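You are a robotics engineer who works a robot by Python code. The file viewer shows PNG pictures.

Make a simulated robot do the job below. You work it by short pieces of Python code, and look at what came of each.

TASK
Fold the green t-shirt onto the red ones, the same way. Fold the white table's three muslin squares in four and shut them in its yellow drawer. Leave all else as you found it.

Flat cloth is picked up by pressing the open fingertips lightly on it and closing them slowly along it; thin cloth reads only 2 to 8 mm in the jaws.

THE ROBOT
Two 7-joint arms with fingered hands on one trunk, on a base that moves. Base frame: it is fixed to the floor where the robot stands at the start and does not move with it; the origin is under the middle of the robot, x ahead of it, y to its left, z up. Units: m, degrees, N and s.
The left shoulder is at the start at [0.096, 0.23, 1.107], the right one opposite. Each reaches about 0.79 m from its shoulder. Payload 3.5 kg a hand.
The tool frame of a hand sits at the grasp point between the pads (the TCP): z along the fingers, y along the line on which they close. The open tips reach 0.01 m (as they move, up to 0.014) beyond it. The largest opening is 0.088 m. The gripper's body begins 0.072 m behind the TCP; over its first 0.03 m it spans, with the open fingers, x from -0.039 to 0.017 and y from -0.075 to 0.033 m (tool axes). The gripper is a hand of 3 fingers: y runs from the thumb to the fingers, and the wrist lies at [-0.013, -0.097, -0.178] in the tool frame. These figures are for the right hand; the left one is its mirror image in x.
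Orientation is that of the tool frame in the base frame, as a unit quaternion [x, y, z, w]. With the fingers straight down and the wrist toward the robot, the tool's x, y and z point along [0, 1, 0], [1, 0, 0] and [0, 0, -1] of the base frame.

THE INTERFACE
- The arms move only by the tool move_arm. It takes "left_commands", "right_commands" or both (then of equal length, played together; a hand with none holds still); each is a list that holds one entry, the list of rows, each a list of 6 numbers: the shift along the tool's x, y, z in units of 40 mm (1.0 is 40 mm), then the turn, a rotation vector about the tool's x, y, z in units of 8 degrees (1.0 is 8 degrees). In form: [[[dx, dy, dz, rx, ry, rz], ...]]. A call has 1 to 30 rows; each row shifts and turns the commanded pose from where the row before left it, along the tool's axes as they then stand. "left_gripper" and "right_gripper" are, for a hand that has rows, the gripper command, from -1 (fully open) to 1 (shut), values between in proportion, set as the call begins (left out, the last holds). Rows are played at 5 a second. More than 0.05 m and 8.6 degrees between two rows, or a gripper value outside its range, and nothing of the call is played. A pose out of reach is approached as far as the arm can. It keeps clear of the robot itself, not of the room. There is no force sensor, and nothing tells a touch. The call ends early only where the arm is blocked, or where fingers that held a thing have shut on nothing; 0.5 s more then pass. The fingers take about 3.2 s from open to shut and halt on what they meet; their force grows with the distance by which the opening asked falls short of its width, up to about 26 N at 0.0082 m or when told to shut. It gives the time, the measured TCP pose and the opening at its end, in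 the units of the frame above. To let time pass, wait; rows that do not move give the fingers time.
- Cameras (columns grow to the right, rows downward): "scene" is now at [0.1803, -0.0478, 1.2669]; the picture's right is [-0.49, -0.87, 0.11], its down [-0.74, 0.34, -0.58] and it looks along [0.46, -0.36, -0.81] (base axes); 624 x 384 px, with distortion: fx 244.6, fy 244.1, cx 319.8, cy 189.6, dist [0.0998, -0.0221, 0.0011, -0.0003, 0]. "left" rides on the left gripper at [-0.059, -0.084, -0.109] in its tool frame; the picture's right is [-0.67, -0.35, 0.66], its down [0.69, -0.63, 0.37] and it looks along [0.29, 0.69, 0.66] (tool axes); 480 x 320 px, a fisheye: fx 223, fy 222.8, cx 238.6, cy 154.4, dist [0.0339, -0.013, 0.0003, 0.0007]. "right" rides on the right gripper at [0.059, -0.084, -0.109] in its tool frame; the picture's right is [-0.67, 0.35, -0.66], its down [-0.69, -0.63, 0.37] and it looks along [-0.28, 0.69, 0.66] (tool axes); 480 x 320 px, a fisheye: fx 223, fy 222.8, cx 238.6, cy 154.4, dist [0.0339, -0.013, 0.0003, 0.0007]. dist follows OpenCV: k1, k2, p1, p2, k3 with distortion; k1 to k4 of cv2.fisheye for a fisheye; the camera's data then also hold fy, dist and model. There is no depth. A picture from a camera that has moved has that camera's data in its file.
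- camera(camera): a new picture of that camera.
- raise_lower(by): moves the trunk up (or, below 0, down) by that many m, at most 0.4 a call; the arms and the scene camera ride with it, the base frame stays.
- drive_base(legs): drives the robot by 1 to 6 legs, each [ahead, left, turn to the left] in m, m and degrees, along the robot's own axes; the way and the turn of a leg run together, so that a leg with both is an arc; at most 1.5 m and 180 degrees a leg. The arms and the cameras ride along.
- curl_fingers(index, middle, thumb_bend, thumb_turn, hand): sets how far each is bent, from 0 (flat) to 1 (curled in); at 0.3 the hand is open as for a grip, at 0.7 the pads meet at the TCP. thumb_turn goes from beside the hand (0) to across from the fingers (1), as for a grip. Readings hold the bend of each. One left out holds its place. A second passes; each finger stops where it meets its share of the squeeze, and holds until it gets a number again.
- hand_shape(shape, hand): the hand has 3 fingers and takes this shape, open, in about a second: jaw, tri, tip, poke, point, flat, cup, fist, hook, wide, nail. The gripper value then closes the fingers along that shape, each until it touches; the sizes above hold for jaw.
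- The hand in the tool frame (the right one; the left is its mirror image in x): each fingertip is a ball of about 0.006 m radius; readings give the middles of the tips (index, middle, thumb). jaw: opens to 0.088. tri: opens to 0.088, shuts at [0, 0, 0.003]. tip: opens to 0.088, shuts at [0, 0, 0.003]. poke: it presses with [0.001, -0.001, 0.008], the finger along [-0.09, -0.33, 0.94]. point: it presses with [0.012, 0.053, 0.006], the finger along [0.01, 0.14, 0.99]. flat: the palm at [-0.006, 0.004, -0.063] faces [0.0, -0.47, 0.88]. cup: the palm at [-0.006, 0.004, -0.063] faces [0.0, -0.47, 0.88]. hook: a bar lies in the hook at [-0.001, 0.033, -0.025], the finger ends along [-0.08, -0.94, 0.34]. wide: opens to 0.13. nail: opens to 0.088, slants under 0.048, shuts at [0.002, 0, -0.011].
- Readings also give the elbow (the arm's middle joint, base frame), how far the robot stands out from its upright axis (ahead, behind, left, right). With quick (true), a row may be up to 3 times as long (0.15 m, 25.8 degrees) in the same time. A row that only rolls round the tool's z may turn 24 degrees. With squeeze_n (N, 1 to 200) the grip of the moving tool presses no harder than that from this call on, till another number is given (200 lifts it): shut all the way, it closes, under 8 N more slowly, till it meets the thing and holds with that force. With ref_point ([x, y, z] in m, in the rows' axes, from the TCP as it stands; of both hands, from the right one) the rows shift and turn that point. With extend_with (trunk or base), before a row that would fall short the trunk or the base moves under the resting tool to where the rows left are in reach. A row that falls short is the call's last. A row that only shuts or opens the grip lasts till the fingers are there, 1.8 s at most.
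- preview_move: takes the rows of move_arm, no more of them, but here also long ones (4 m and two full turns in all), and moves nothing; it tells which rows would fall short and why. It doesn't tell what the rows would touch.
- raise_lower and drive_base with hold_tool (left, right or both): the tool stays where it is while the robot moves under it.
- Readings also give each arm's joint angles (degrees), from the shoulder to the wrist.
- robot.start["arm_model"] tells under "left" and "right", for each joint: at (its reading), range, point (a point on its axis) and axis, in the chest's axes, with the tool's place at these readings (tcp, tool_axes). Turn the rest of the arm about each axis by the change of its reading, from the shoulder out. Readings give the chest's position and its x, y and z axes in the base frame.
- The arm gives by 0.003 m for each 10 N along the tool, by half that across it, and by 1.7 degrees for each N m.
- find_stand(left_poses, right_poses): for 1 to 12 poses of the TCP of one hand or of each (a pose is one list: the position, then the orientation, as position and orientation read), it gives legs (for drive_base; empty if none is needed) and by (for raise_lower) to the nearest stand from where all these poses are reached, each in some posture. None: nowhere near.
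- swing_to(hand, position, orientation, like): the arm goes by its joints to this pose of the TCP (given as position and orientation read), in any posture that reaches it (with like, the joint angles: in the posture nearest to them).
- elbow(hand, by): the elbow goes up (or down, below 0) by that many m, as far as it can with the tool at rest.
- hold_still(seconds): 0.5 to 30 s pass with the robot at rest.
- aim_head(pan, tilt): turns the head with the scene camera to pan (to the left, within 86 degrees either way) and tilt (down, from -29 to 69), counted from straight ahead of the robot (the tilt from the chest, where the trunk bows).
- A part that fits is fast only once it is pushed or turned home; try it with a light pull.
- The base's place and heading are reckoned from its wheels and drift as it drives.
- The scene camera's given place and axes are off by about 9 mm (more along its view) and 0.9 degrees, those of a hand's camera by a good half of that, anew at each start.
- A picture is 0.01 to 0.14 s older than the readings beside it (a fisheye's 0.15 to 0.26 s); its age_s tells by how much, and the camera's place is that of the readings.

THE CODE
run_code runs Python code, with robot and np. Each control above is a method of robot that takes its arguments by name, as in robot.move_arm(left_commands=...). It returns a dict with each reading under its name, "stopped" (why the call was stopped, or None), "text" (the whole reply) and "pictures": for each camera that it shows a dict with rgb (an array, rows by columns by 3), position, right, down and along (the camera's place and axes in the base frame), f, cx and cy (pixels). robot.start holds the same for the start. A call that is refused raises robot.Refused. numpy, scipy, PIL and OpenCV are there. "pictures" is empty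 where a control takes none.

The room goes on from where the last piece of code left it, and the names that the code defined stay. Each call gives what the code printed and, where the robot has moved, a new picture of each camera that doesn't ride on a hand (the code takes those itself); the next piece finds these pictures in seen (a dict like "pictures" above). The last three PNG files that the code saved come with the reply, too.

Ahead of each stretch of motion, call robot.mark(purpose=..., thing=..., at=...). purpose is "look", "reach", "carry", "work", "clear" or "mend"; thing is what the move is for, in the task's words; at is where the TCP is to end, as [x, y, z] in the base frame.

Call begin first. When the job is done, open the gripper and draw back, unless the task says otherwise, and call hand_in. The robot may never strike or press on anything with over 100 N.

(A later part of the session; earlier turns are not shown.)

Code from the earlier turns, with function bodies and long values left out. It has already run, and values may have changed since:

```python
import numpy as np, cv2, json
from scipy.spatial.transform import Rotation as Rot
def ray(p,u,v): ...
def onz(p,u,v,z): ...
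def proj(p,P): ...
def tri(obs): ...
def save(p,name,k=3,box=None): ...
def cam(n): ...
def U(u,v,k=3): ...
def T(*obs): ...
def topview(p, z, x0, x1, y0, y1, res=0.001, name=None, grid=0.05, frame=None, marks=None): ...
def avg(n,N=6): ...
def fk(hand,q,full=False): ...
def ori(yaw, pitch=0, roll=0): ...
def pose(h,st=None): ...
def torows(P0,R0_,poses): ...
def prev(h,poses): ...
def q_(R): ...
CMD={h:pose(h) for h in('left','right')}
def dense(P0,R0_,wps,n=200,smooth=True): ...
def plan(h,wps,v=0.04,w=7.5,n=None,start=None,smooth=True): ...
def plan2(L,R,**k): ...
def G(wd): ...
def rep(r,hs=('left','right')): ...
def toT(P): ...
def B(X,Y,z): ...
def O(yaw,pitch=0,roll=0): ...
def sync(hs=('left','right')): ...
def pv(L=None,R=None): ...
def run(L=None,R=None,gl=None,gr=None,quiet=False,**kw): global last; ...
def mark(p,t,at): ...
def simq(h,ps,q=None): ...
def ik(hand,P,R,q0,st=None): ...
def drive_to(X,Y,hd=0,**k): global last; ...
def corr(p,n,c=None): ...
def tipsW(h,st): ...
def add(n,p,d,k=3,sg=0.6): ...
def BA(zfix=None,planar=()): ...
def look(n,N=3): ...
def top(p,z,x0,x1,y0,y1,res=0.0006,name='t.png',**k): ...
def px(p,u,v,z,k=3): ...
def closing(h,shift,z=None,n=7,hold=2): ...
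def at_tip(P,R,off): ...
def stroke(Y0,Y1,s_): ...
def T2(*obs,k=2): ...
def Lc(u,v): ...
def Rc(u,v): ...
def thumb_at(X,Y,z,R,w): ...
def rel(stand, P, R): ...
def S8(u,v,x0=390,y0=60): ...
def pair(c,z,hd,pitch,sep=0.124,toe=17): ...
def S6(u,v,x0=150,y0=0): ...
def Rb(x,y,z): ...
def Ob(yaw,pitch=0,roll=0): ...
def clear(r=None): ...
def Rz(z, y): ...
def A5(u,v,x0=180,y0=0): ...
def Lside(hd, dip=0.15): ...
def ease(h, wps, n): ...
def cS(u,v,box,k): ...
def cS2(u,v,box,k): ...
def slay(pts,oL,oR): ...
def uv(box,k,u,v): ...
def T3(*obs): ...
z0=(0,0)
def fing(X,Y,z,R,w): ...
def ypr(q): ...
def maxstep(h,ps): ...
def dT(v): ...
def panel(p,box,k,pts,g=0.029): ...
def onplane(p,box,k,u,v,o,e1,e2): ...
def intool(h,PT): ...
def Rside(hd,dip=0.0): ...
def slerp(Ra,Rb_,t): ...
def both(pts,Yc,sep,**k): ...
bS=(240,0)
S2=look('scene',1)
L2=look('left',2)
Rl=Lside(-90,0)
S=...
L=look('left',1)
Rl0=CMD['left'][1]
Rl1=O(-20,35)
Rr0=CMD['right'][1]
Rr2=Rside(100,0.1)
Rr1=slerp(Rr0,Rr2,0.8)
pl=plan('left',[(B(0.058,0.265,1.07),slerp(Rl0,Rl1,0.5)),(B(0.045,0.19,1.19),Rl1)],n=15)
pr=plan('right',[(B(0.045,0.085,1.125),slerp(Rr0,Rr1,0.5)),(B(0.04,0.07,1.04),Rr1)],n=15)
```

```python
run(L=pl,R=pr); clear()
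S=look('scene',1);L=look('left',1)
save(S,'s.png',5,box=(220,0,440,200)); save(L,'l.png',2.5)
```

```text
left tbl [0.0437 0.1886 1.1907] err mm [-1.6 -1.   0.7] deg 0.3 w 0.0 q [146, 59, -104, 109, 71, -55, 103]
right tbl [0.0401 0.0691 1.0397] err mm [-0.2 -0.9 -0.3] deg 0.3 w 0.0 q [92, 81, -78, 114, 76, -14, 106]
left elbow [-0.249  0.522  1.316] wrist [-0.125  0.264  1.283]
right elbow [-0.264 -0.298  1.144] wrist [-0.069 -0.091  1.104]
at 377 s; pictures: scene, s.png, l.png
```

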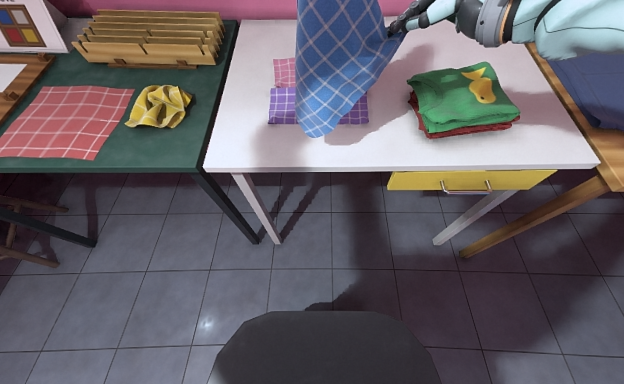

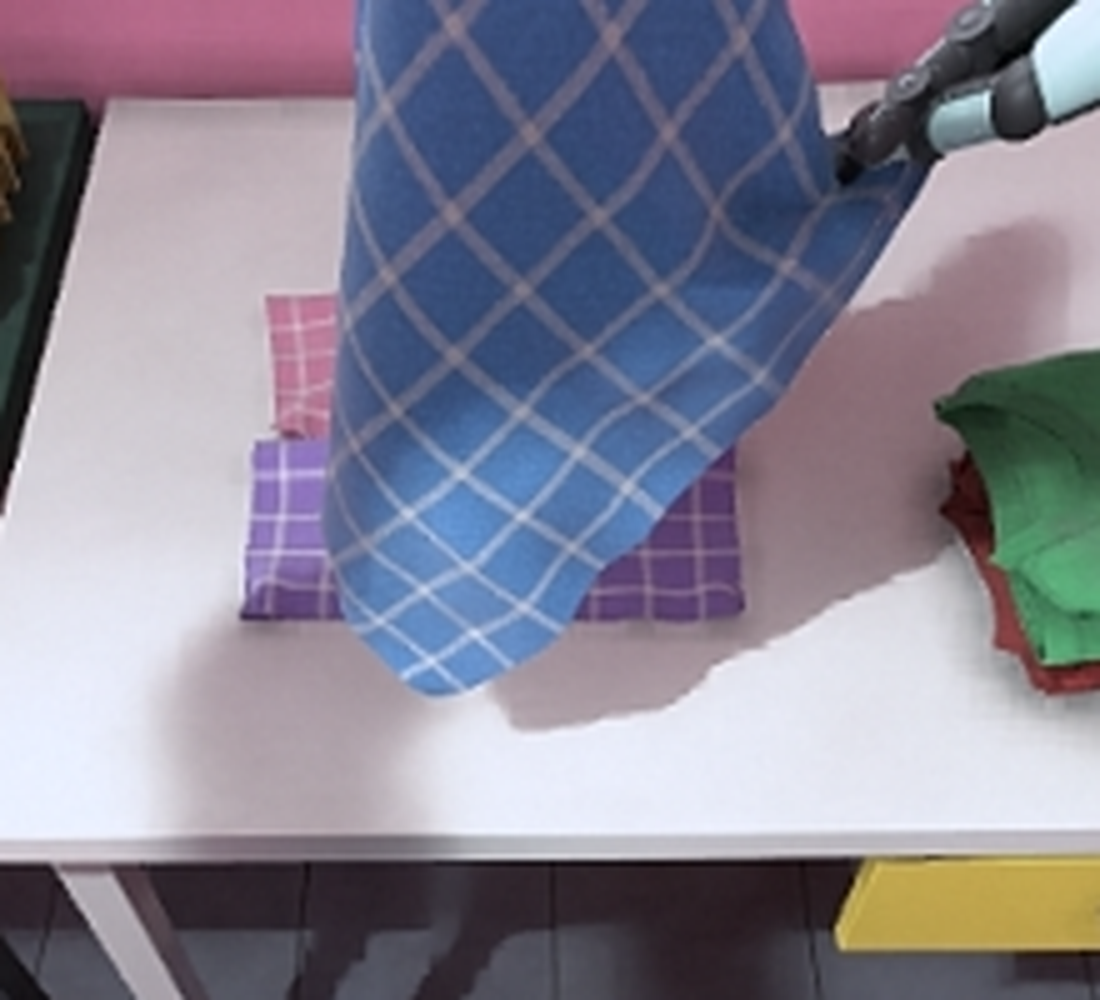

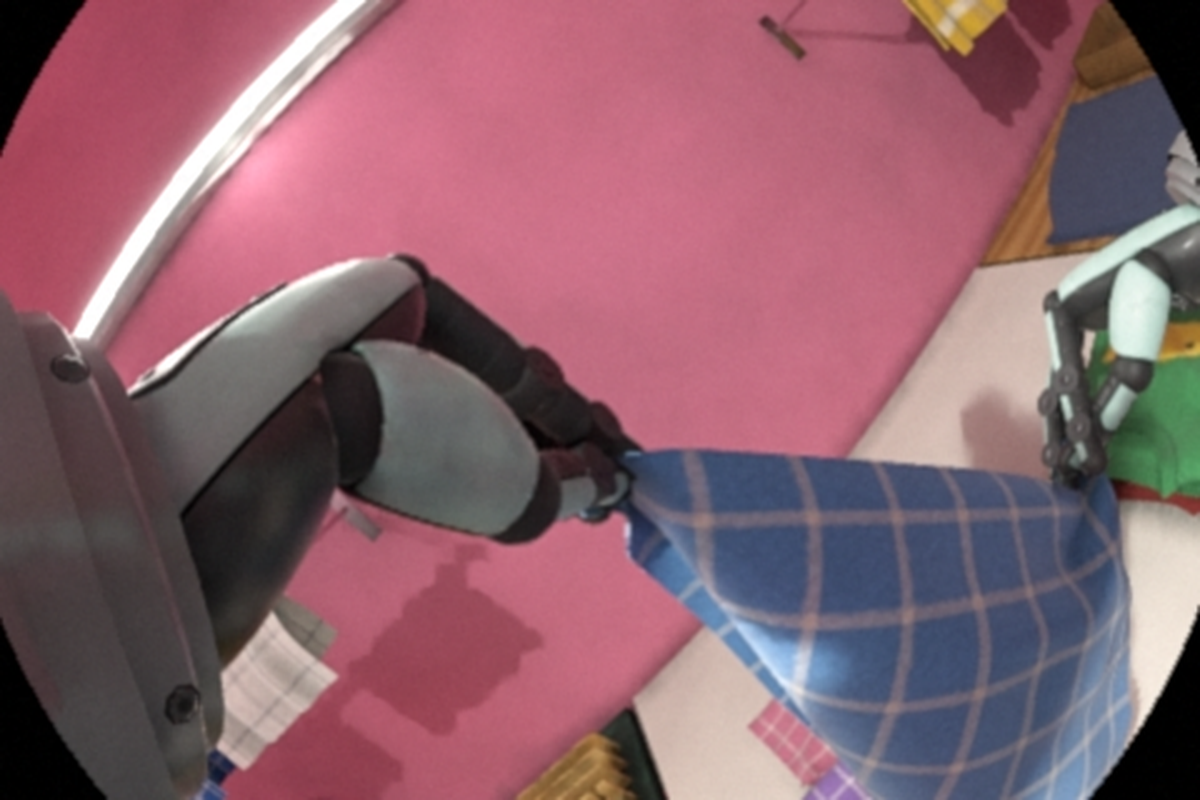

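```python
mark('reach','blue muslin square',B(0.02,0.13,0.96))
P,Rr=CMD['right']
pr=[(P,Rr)]*4+plan('right',[(B(0.04,0.035,1.02),slerp(Rr,Rr2,0.4)),(B(0.04,0.03,0.965),Rr2)],n=6)
if pv(R=pr): run(R=pr,gr=G(0.036)); clear()
for i in range(4): S=look('scene',1)
S=look('scene',1);R=look('right',1);L=look('left',1)
save(S,'s.png',6,box=(240,0,420,170)); save(L,'l.png',2.5); save(R,'r.png',3)
```

```text
every row is in reach
right tbl [0.0401 0.0295 0.9647] err mm [ 0.  -0.5 -0.3] deg 0.2 w 0.0366 q [43, 57, -26, 94, 145, -41, 27]
left elbow [-0.249  0.522  1.316] wrist [-0.125  0.265  1.283]
right elbow [-0.287 -0.28   0.947] wrist [-0.026 -0.162  0.972]
at 383 s; pictures: scene, s.png, l.png, r.png
```

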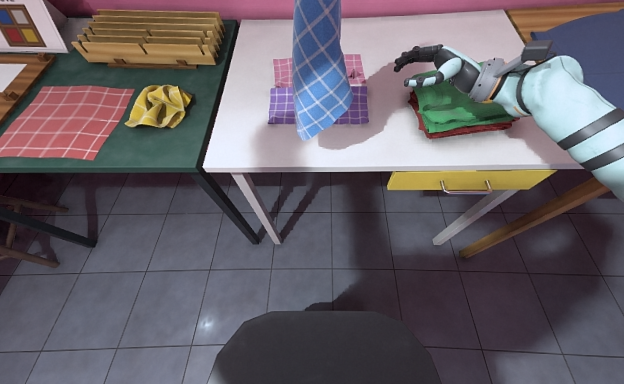

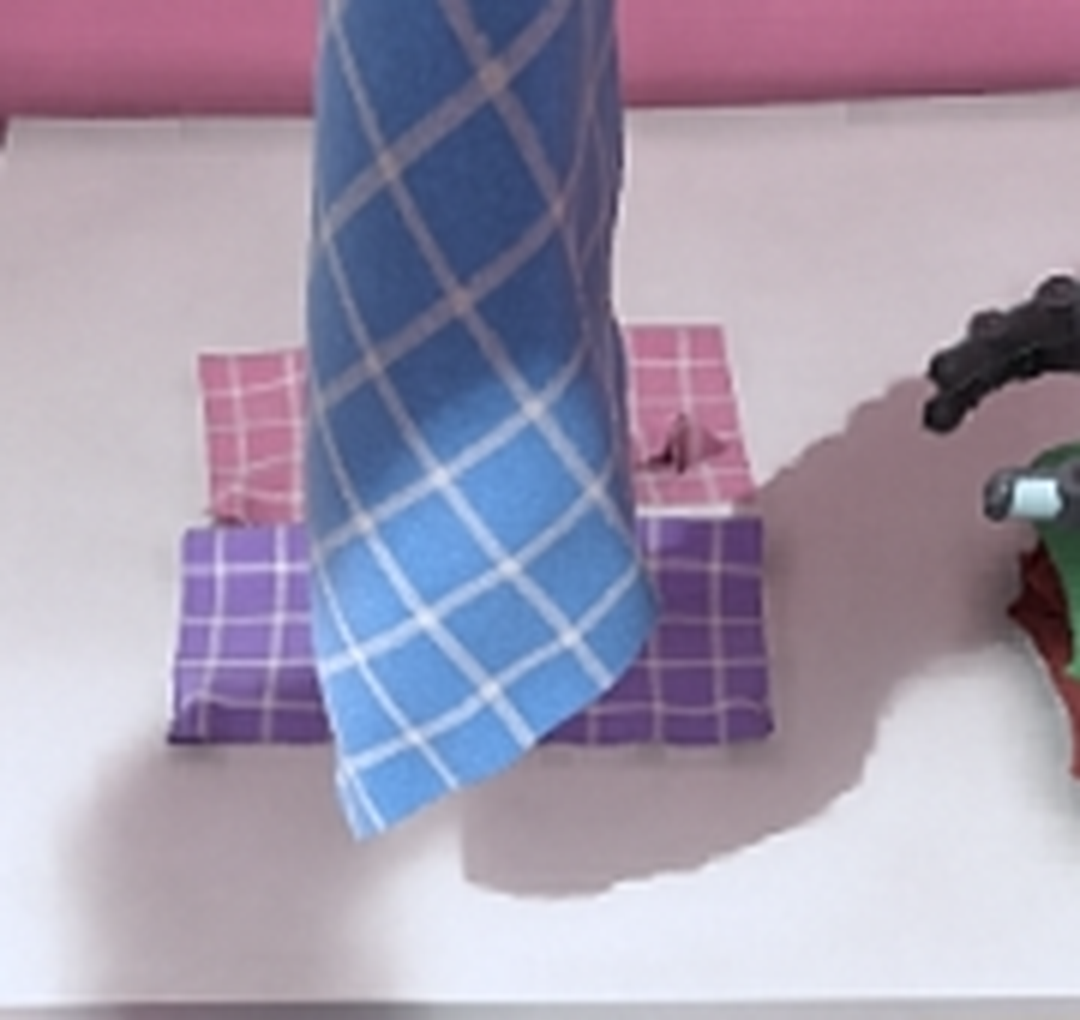

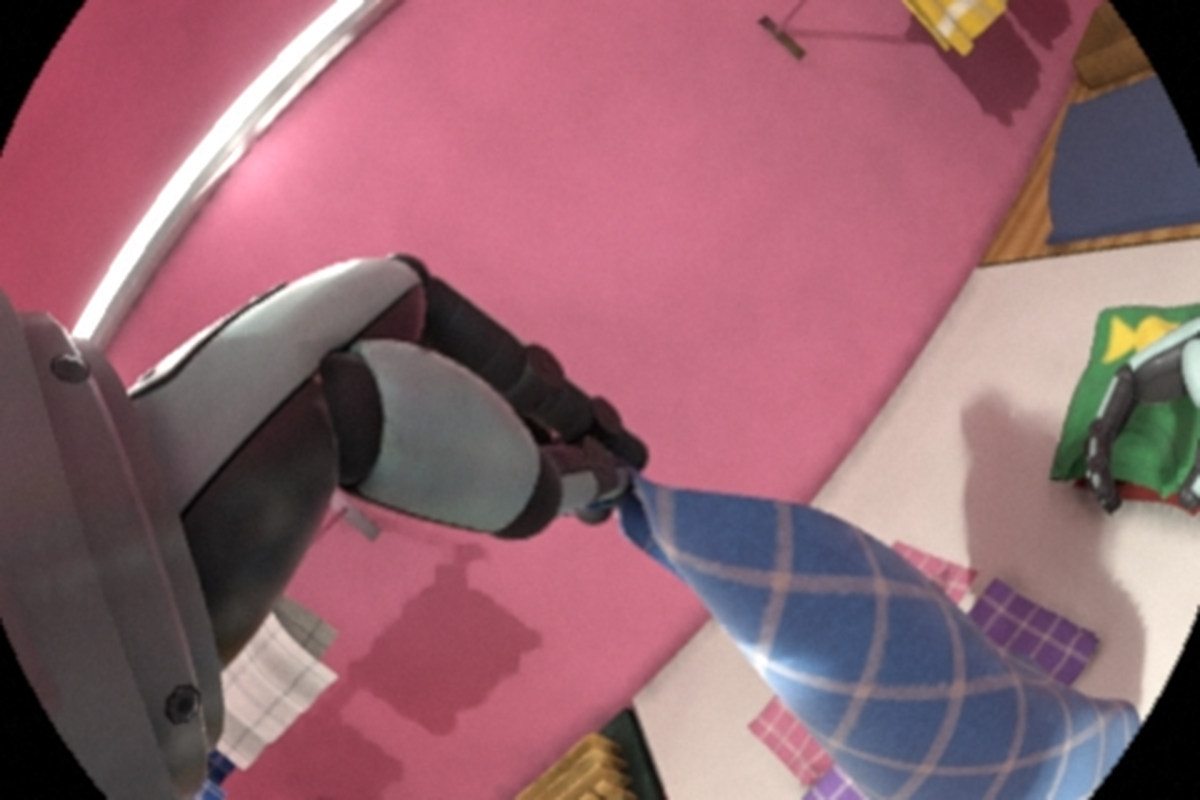

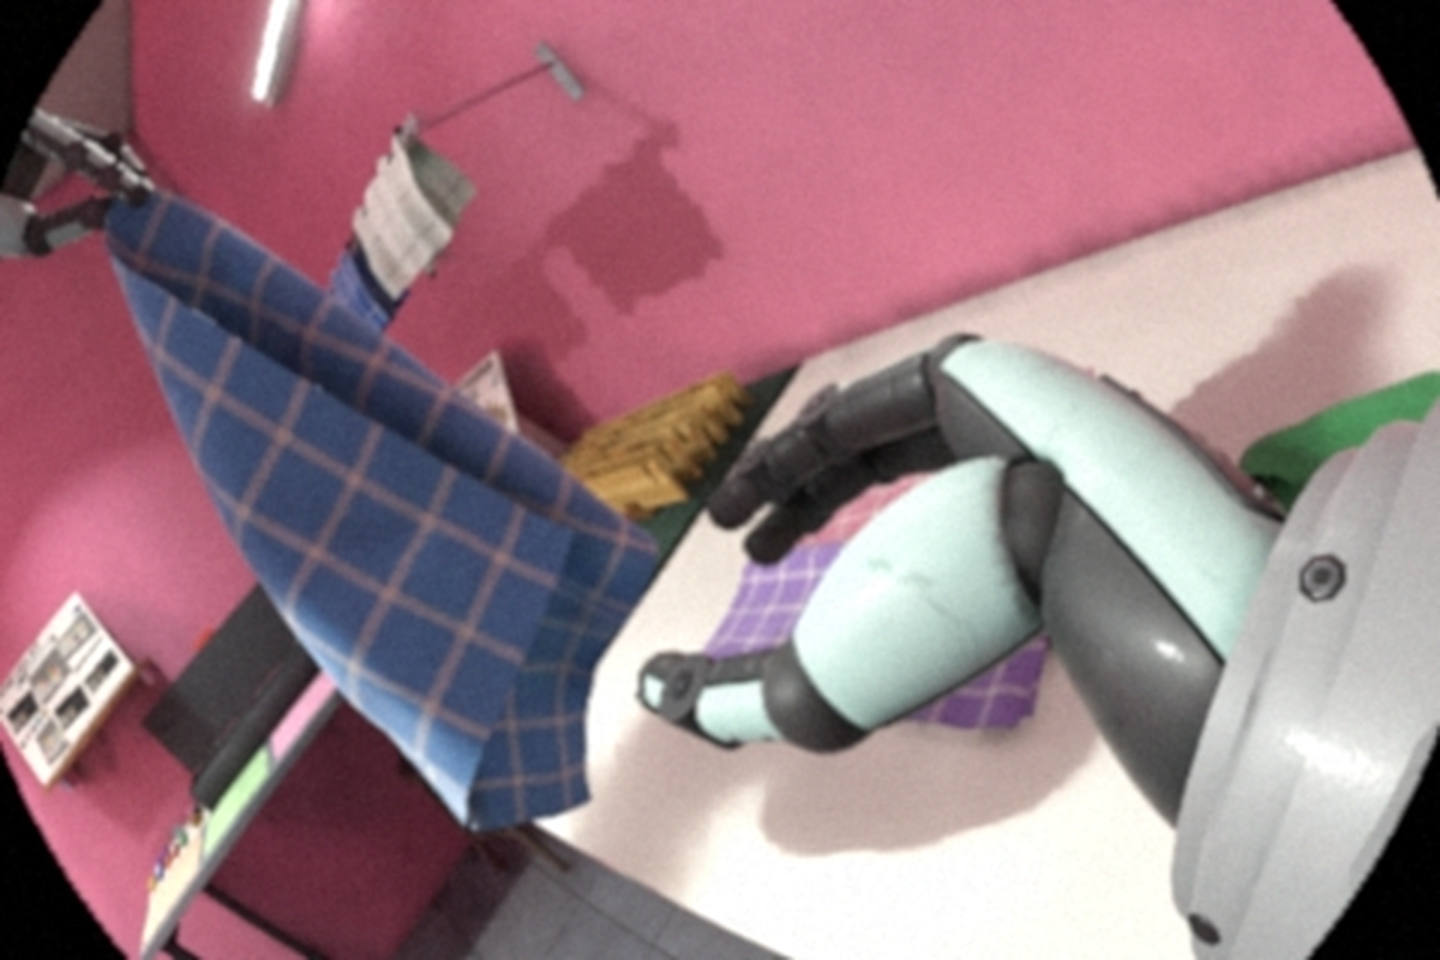

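```python
R=look('right',4);S=look('scene',3)
save(R,'r.png',7,box=(60,100,240,290)); save(S,'s.png',10,box=(285,20,370,145))
```

```text
at 385 s; pictures: r.png, s.png
```

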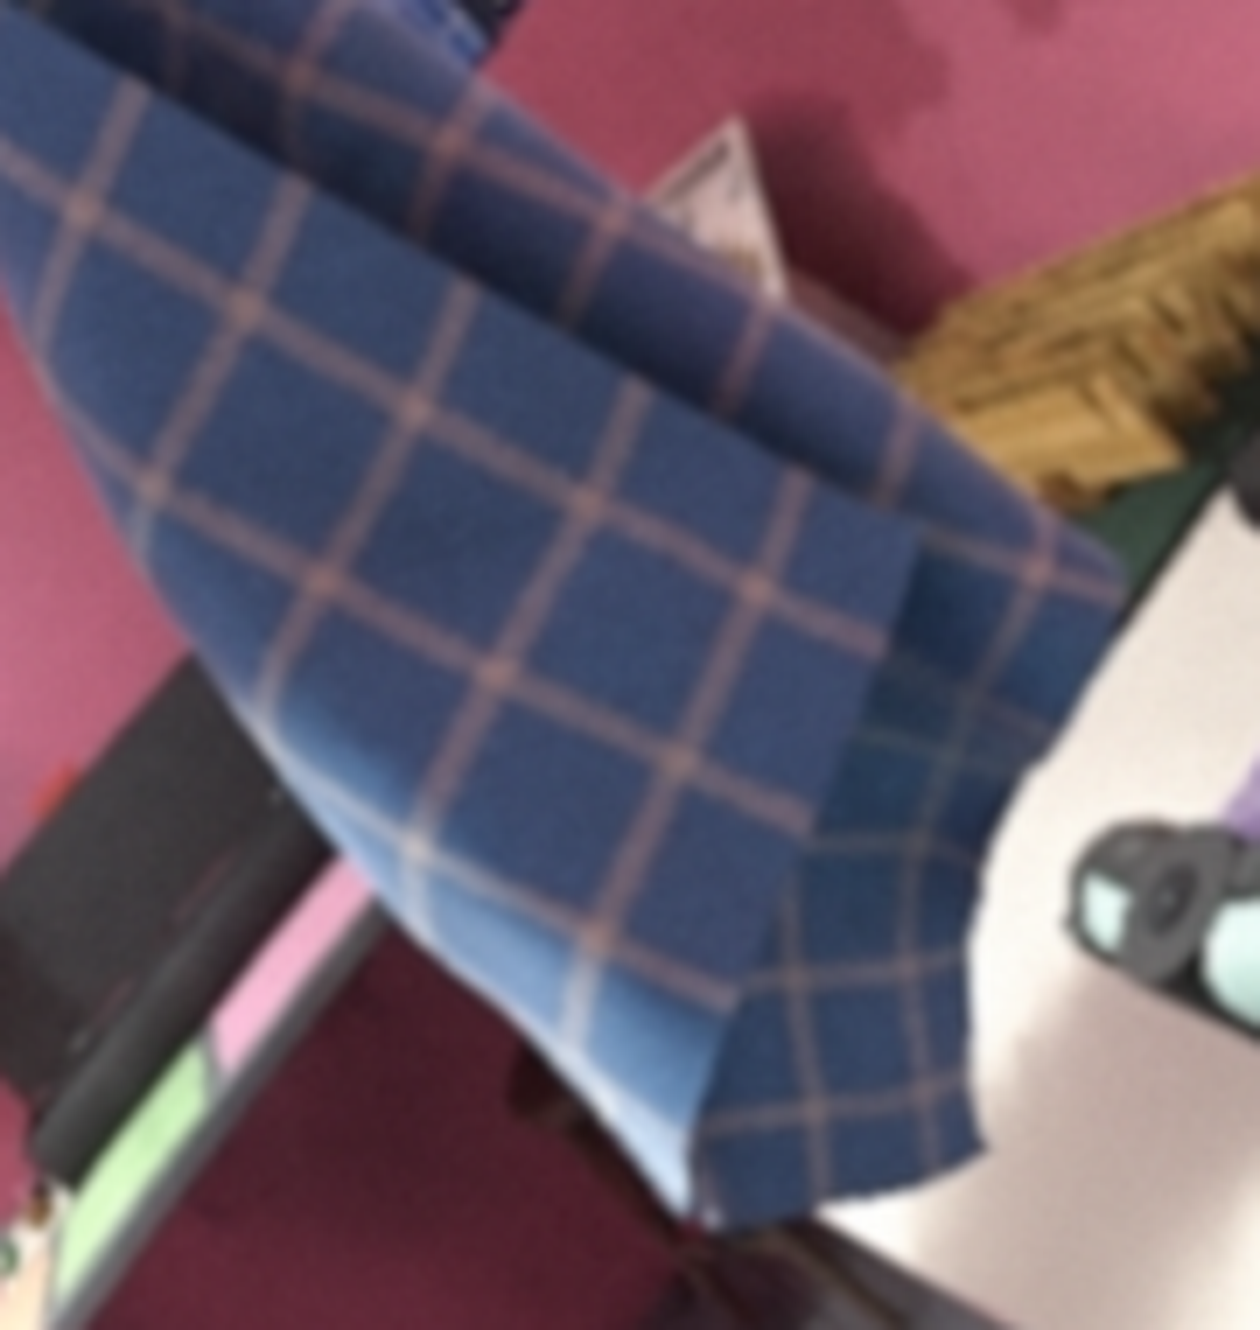

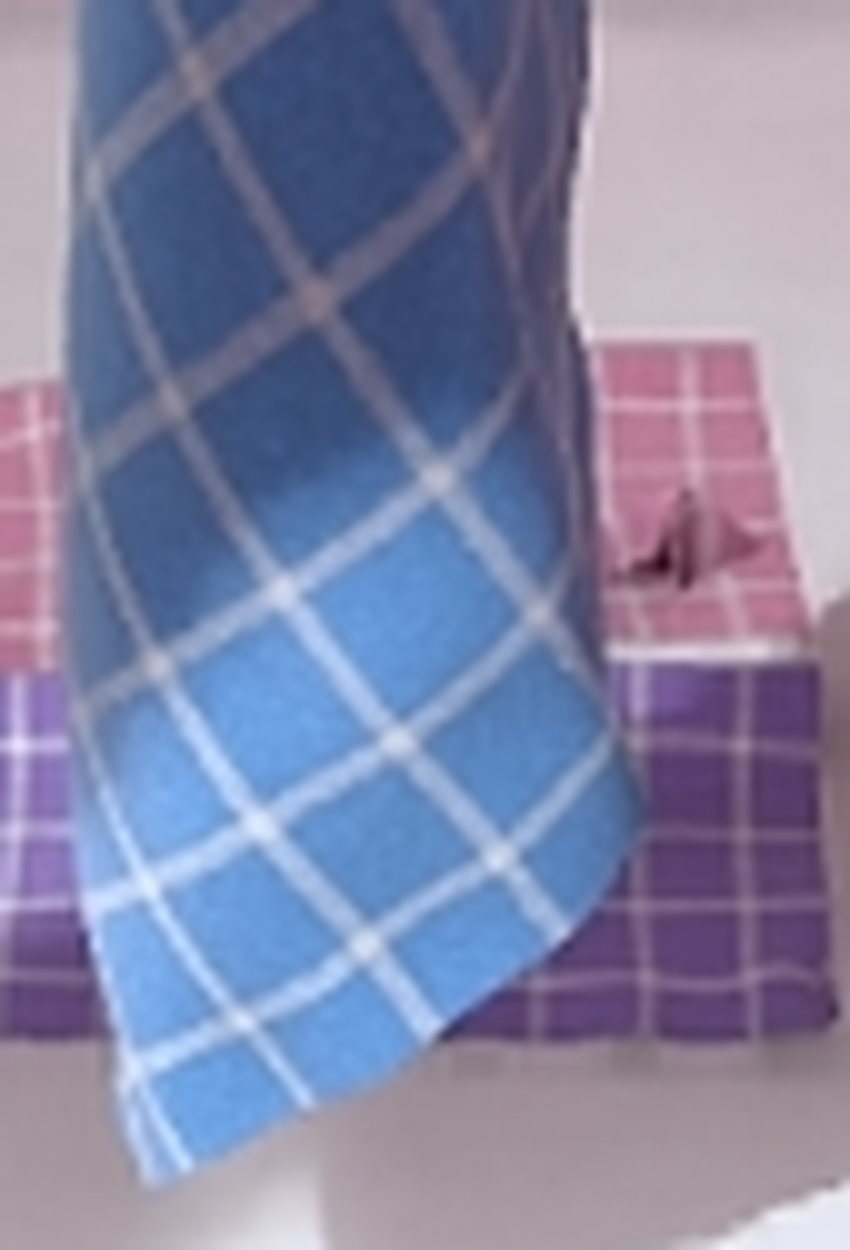

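```python
bR=(60,100);bS=(285,20)
pts=[(0,0,757,590),(1,0,590,500),(2,0,415,410),(3,0,245,310),(4,0,82,213),(0,1,678,765),(1,1,497,672),(2,1,323,580),(3,1,152,485),(0,2,597,937),(1,2,418,848)]
for o,e1,e2,e in panel(R,bR,7,pts):
    K=onplane(R,bR,7,925,530,o,e1,e2)
    print('rms',round(e,2),'o',toT(o).round(4),'e1',dT(e1).round(2),'e2',dT(e2).round(2),'corner',toT(K).round(4),((K-o)@e1).round(3),((K-o)@e2).round(3),'top',toT(o+0.232*e1).round(3),'inS',(proj(S,np.array([K,o]))+0.5-bS)*10)
print('x12',T3((R,bR,7,418,848),(S,bS,10,540,617)))
print('x02',T3((R,bR,7,597,937),(S,bS,10,612,738)))
```

```text
rms 0.51 o [0.0485 0.1324 0.9795] e1 [-0.27  0.16  0.95] e2 [-0.92  0.24 -0.3 ] corner [0.0717 0.1247 0.9673] -0.019 -0.02 top [-0.013  0.17   1.2  ] inS [[655.25546076 430.58020838]
 [625.33075299 451.53592657]]
x12 (array([-0.0115,  0.15  ,  0.9917]), array([0.0016, 0.0016]))
x02 (array([-0.006 ,  0.1362,  0.9653]), array([0.0005, 0.0005]))
at 385 s; pictures: none, as the robot has not moved
```

```python
pl=ease('left',[(B(0.055,0.19,1.19),O(-78,35))],13)
pr=ease('right',[(B(0.045,0.075,0.98),Rside(110,0))],13)
print(maxstep('left',pl),maxstep('right',pr))
if pv(L=pl,R=pr):
    run(L=pl,R=pr); clear()
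    for i in range(4): S=look('scene',1)
    S=look('scene',1);R=look('right',1)
    save(S,'s.png',6,box=(240,0,420,170)); save(R,'r.png',3)
```

```text
(np.float64(0.0011666666666666715), np.float64(6.766666666666689)) (np.float64(0.005564645341598915), np.float64(1.343076254905795))
every row is in reach
left tbl [0.0533 0.1889 1.191 ] err mm [-1.9 -0.6  1. ] deg 0.2 w 0.0 q [106, 55, -57, 76, 151, -59, -21]
right tbl [0.0454 0.0754 0.9801] err mm [0.5 0.3 0.1] deg 0.3 w 0.0366 q [48, 43, -20, 85, 144, -58, 35]
left elbow [-0.17   0.546  1.168] wrist [0.026 0.371 1.284]
right elbow [-0.25  -0.224  0.916] wrist [ 0.014 -0.124  0.971]
at 390 s; pictures: scene, s.png, r.png
```

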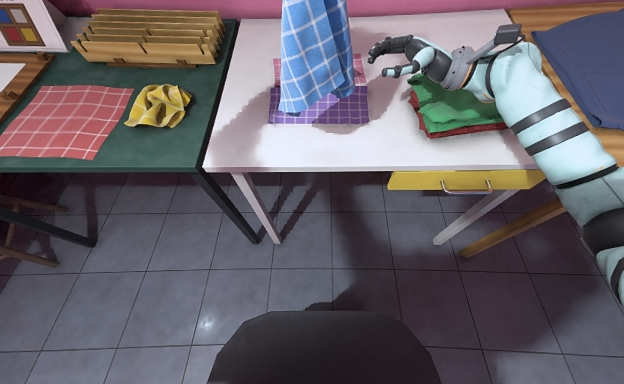

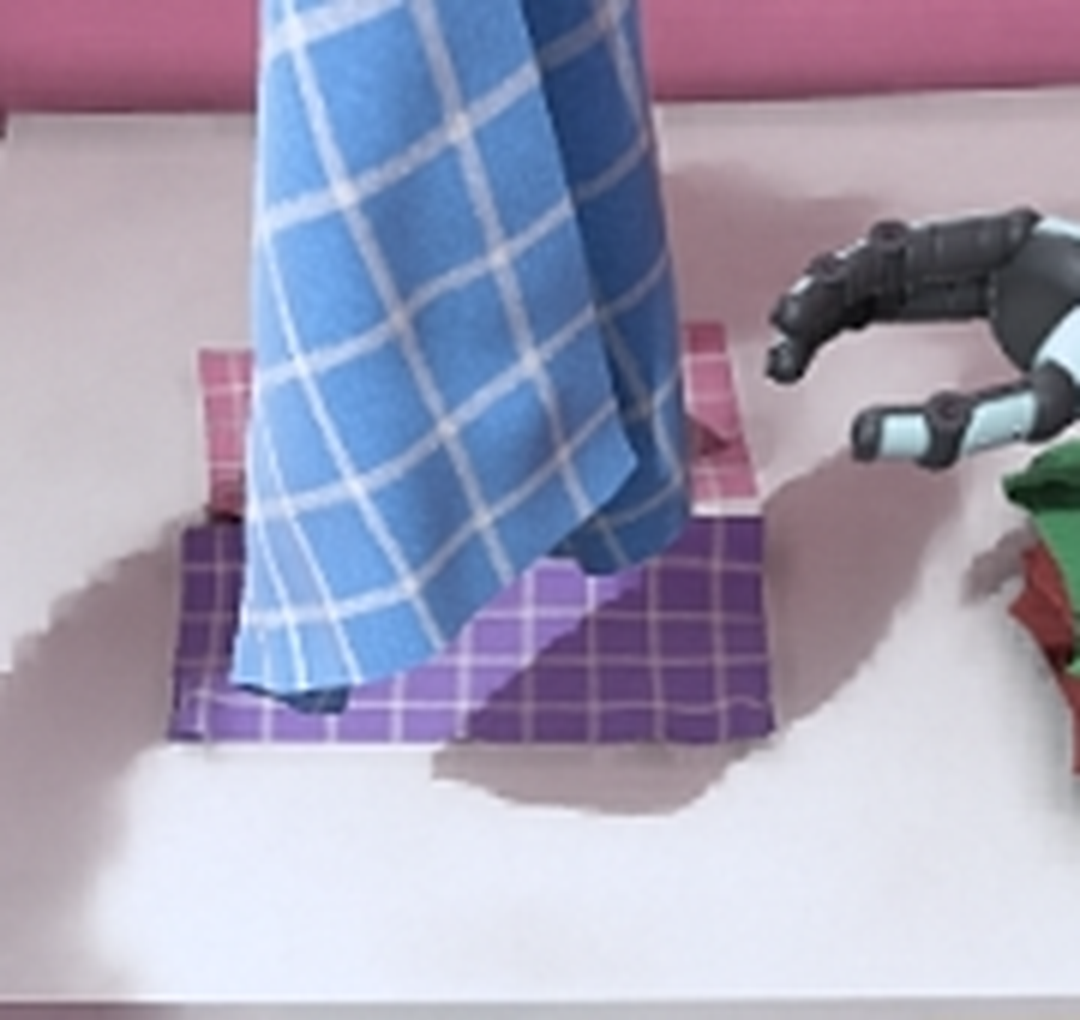

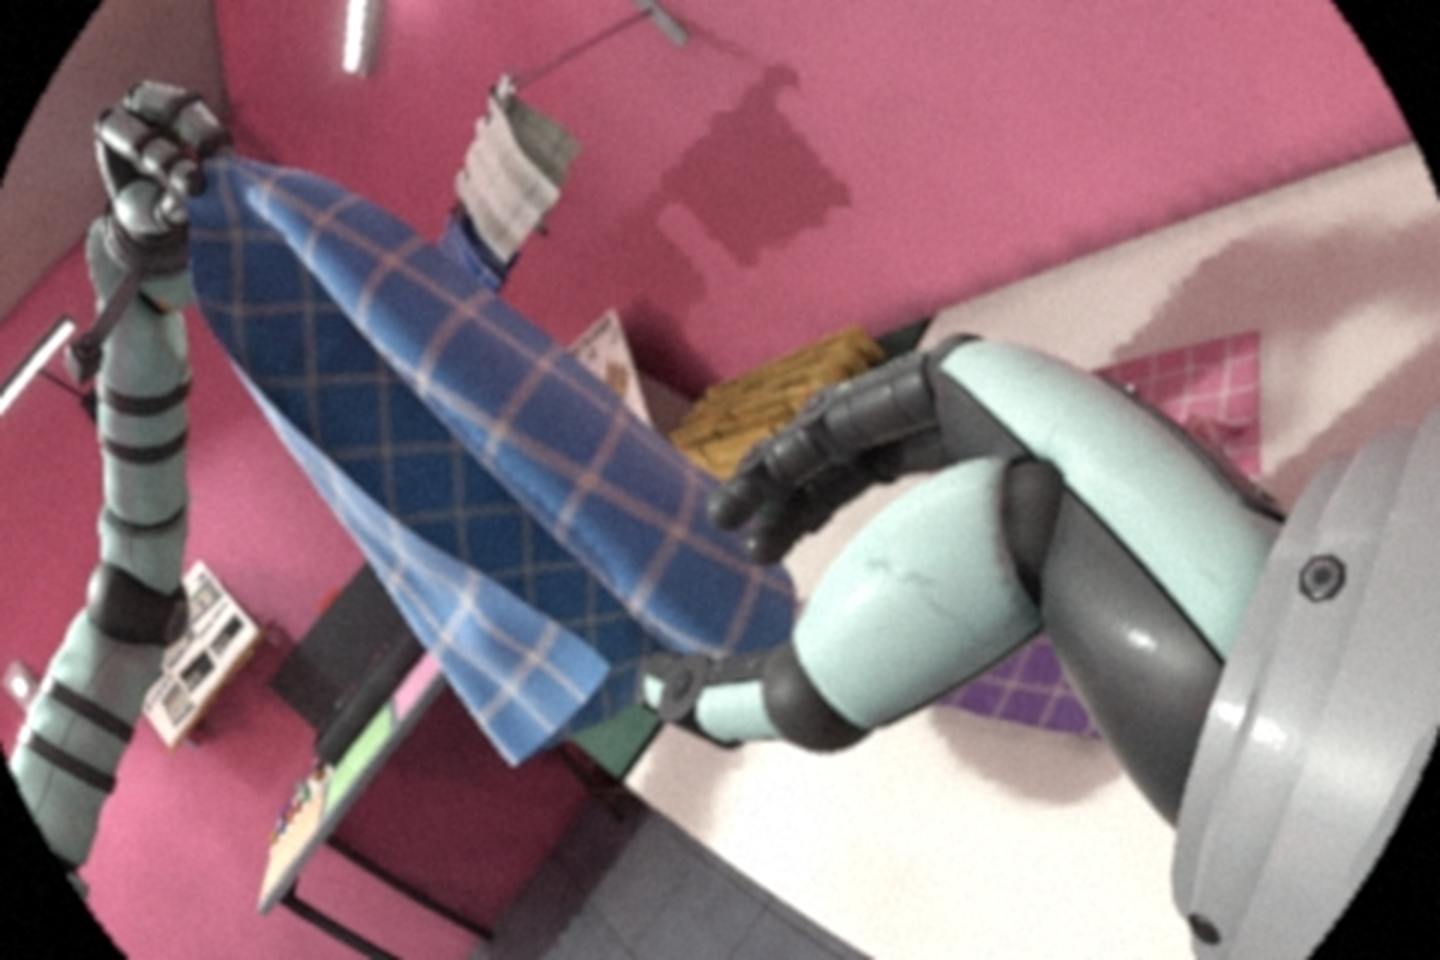

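```python
bS=(240,0)
for nm,r_,s in (('corner',(612,667),(637,460)),('x00',(538,660),(563,455)),('x10',(465,600),(532,362)),('x01',(510,695),(480,517)),('hem0',(556,627),(617,400)),('hemB0',(585,705),(592,512)),('back fold',(770,570),(668,255))):
    print(nm,T3((R,z0,3,*r_),(S,bS,6,*s)))
S2=look('scene',1);R2=look('right',1)
save(S2,'s.png',6,box=(240,0,420,170)); save(R2,'r.png',3)
```

```text
corner (array([0.0276, 0.1345, 0.9669]), array([0.0043, 0.0043]))
x00 (array([0.0158, 0.1572, 0.9791]), array([0.0033, 0.0033]))
x10 (array([0.0153, 0.1667, 1.0076]), array([0.0022, 0.0022]))
x01 (array([5.000e-04, 1.806e-01, 9.721e-01]), array([0.0031, 0.0031]))
hem0 (array([0.0268, 0.142 , 0.9862]), array([0.0041, 0.0041]))
hemB0 (array([0.0138, 0.1477, 0.9611]), array([0.0042, 0.0042]))
back fold (array([0.0879, 0.1192, 0.9669]), array([0.0226, 0.0226]))
at 394 s; pictures: s.png, r.png
```

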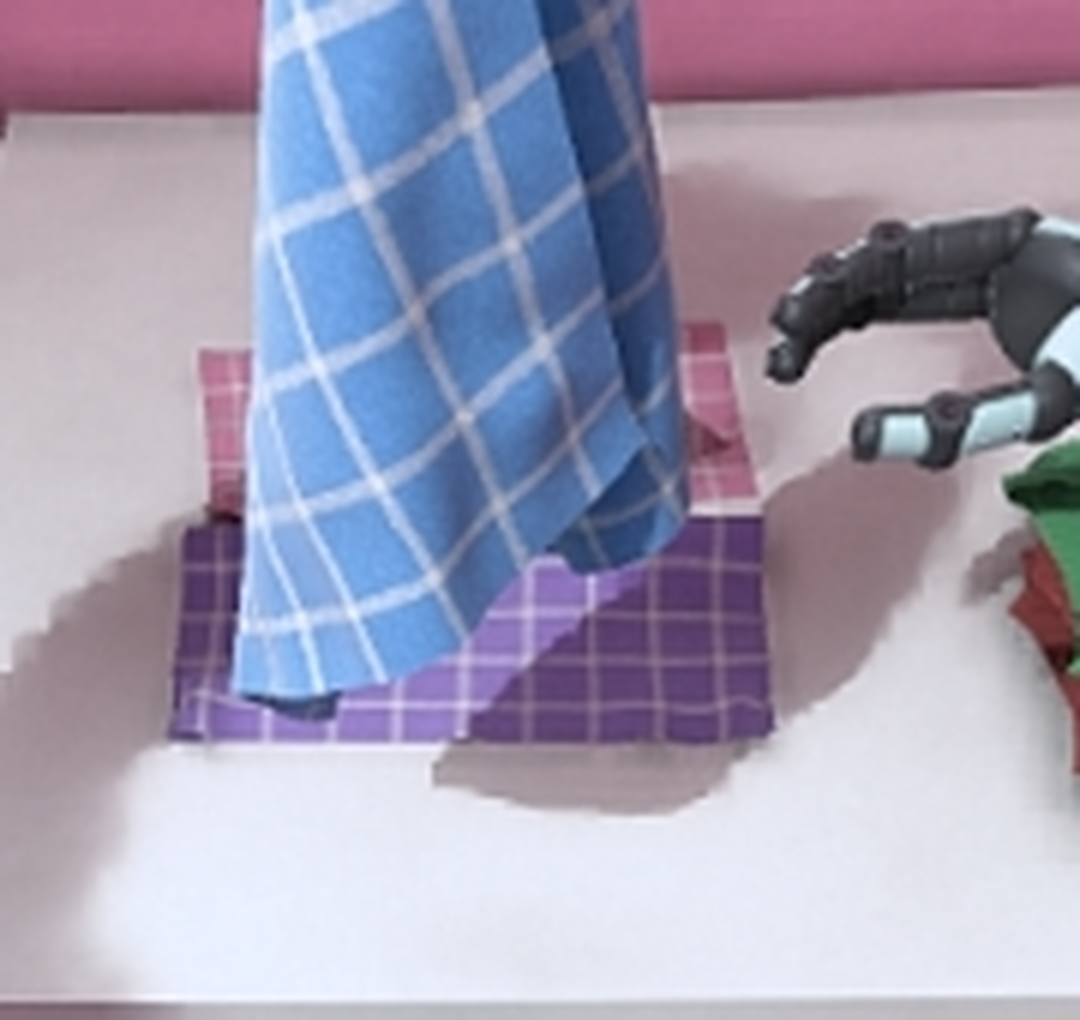

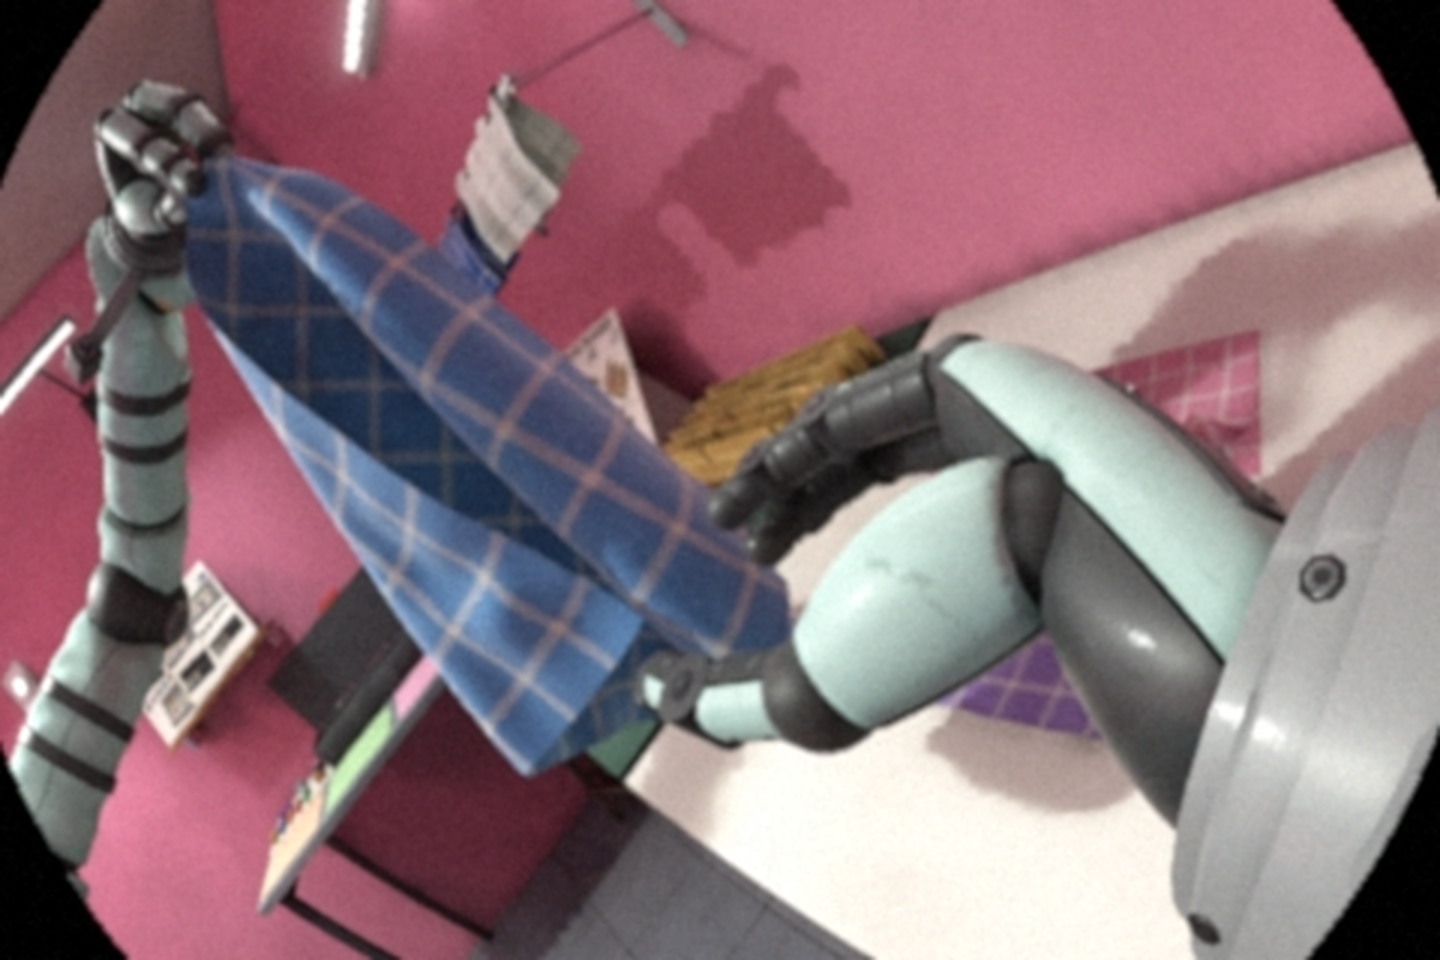

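```python
S=look('scene',3);R=look('right',3)
save(S,'s.png',12,box=(310,10,375,105)); save(R,'r.png',8,box=(130,120,280,270))
```

```text
at 396 s; pictures: s.png, r.png
```

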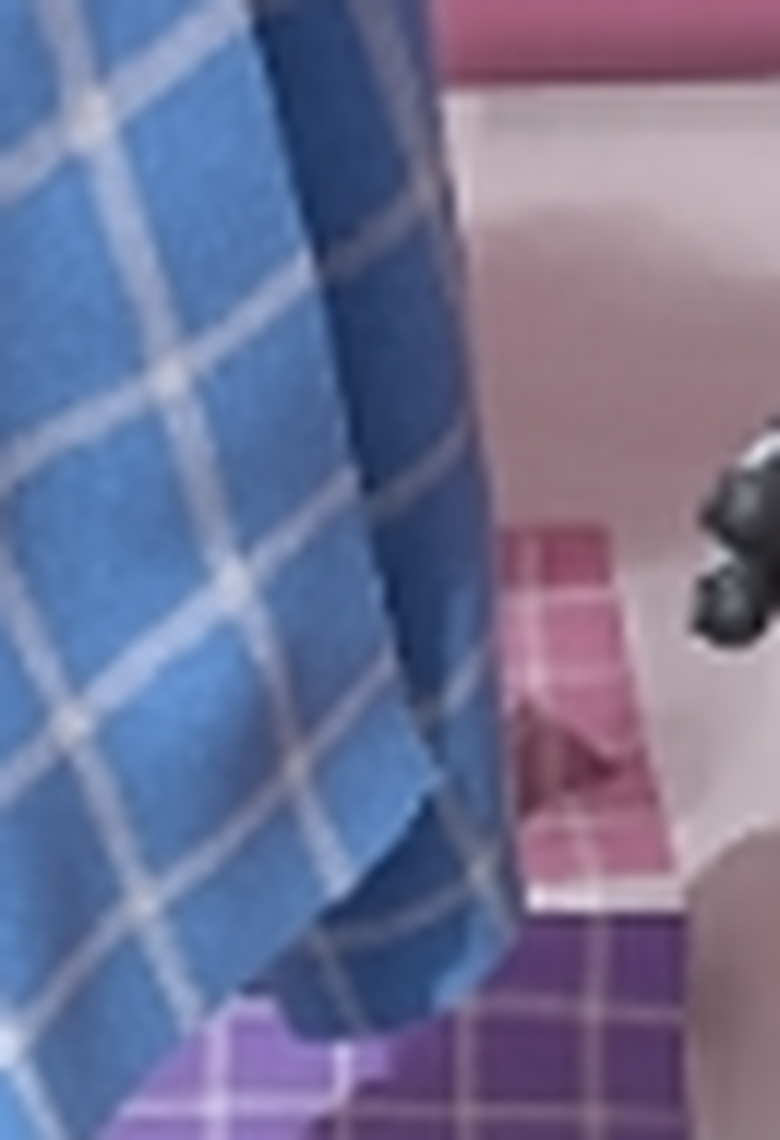

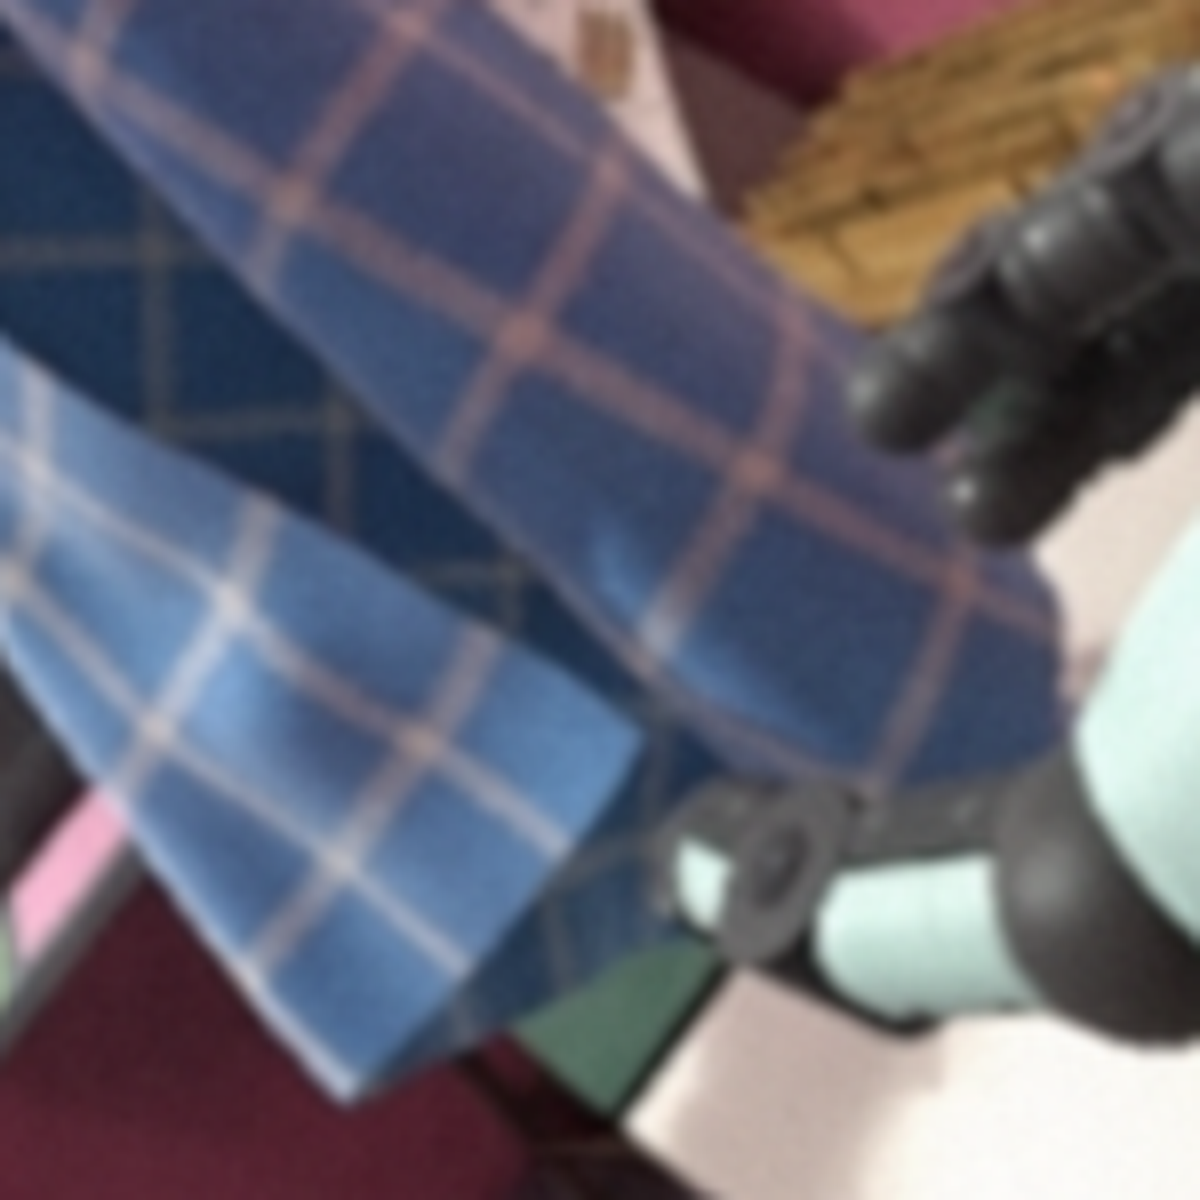

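```python
bR=(130,120);bS=(310,10)
for nm,r_,s in (('corner',(645,737),(440,778)),('x00',(420,745),(293,765)),('x10',(232,602),(232,587)),('x01',(340,865),(145,905)),('hem0',(487,632),(393,660)),('hemB0',(565,850),(345,890)),('back a',(875,785),(485,872)),('back b',(660,640),(465,680)),('back c',(522,337),(468,428)),('back d',(292,200),(425,195))):
    print(nm,T3((R,bR,8,*r_),(S,bS,12,*s)))
```

```text
corner (array([0.0374, 0.1337, 0.966 ]), array([0.002, 0.002]))
x00 (array([0.0221, 0.1564, 0.9799]), array([0.0019, 0.0019]))
x10 (array([0.021 , 0.1657, 1.0071]), array([0.0014, 0.0014]))
x01 (array([0.0044, 0.1775, 0.9721]), array([0.0017, 0.0017]))
hem0 (array([0.0359, 0.1422, 0.9859]), array([0.0016, 0.0016]))
hemB0 (array([0.0225, 0.1479, 0.9597]), array([0.0017, 0.0017]))
back a (array([0.0483, 0.1242, 0.9424]), array([0.0013, 0.0013]))
back b (array([0.0468, 0.1302, 0.9737]), array([0.0027, 0.0027]))
back c (array([0.0607, 0.1322, 1.0049]), array([0.0006, 0.0006]))
back d (array([0.0567, 0.1409, 1.0349]), array([0.0007, 0.0007]))
at 396 s; pictures: none, as the robot has not moved
```

```python
Rr=Rside(90,0);w=0.03
pr=plan('right',[fing(0.046,0.105,0.979,Rside(93,0),w),fing(0.0425,0.125,0.979,Rr,w),fing(0.042,0.143,0.979,Rr,w),fing(0.035,0.155,0.979,Rr,w)],v=0.011)
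print(len(pr))
if pv(R=pr): run(R=pr,gr=G(w)); clear()
S=look('scene',1);R=look('right',1)
S=look('scene',1);R=look('right',1)
save(S,'s.png',8,box=(290,0,420,120)); save(R,'r.png',3)
```

```text
9
every row is in reach
right tbl [0.0141 0.1526 0.9791] err mm [0.3 0.6 0.1] deg 0.4 w 0.03 q [72, 64, -72, 113, 116, 20, 41]
left elbow [-0.171  0.546  1.168] wrist [0.026 0.371 1.284]
right elbow [-0.225 -0.265  1.037] wrist [-0.084 -0.024  0.969]
at 399 s; pictures: scene, s.png, r.png
```

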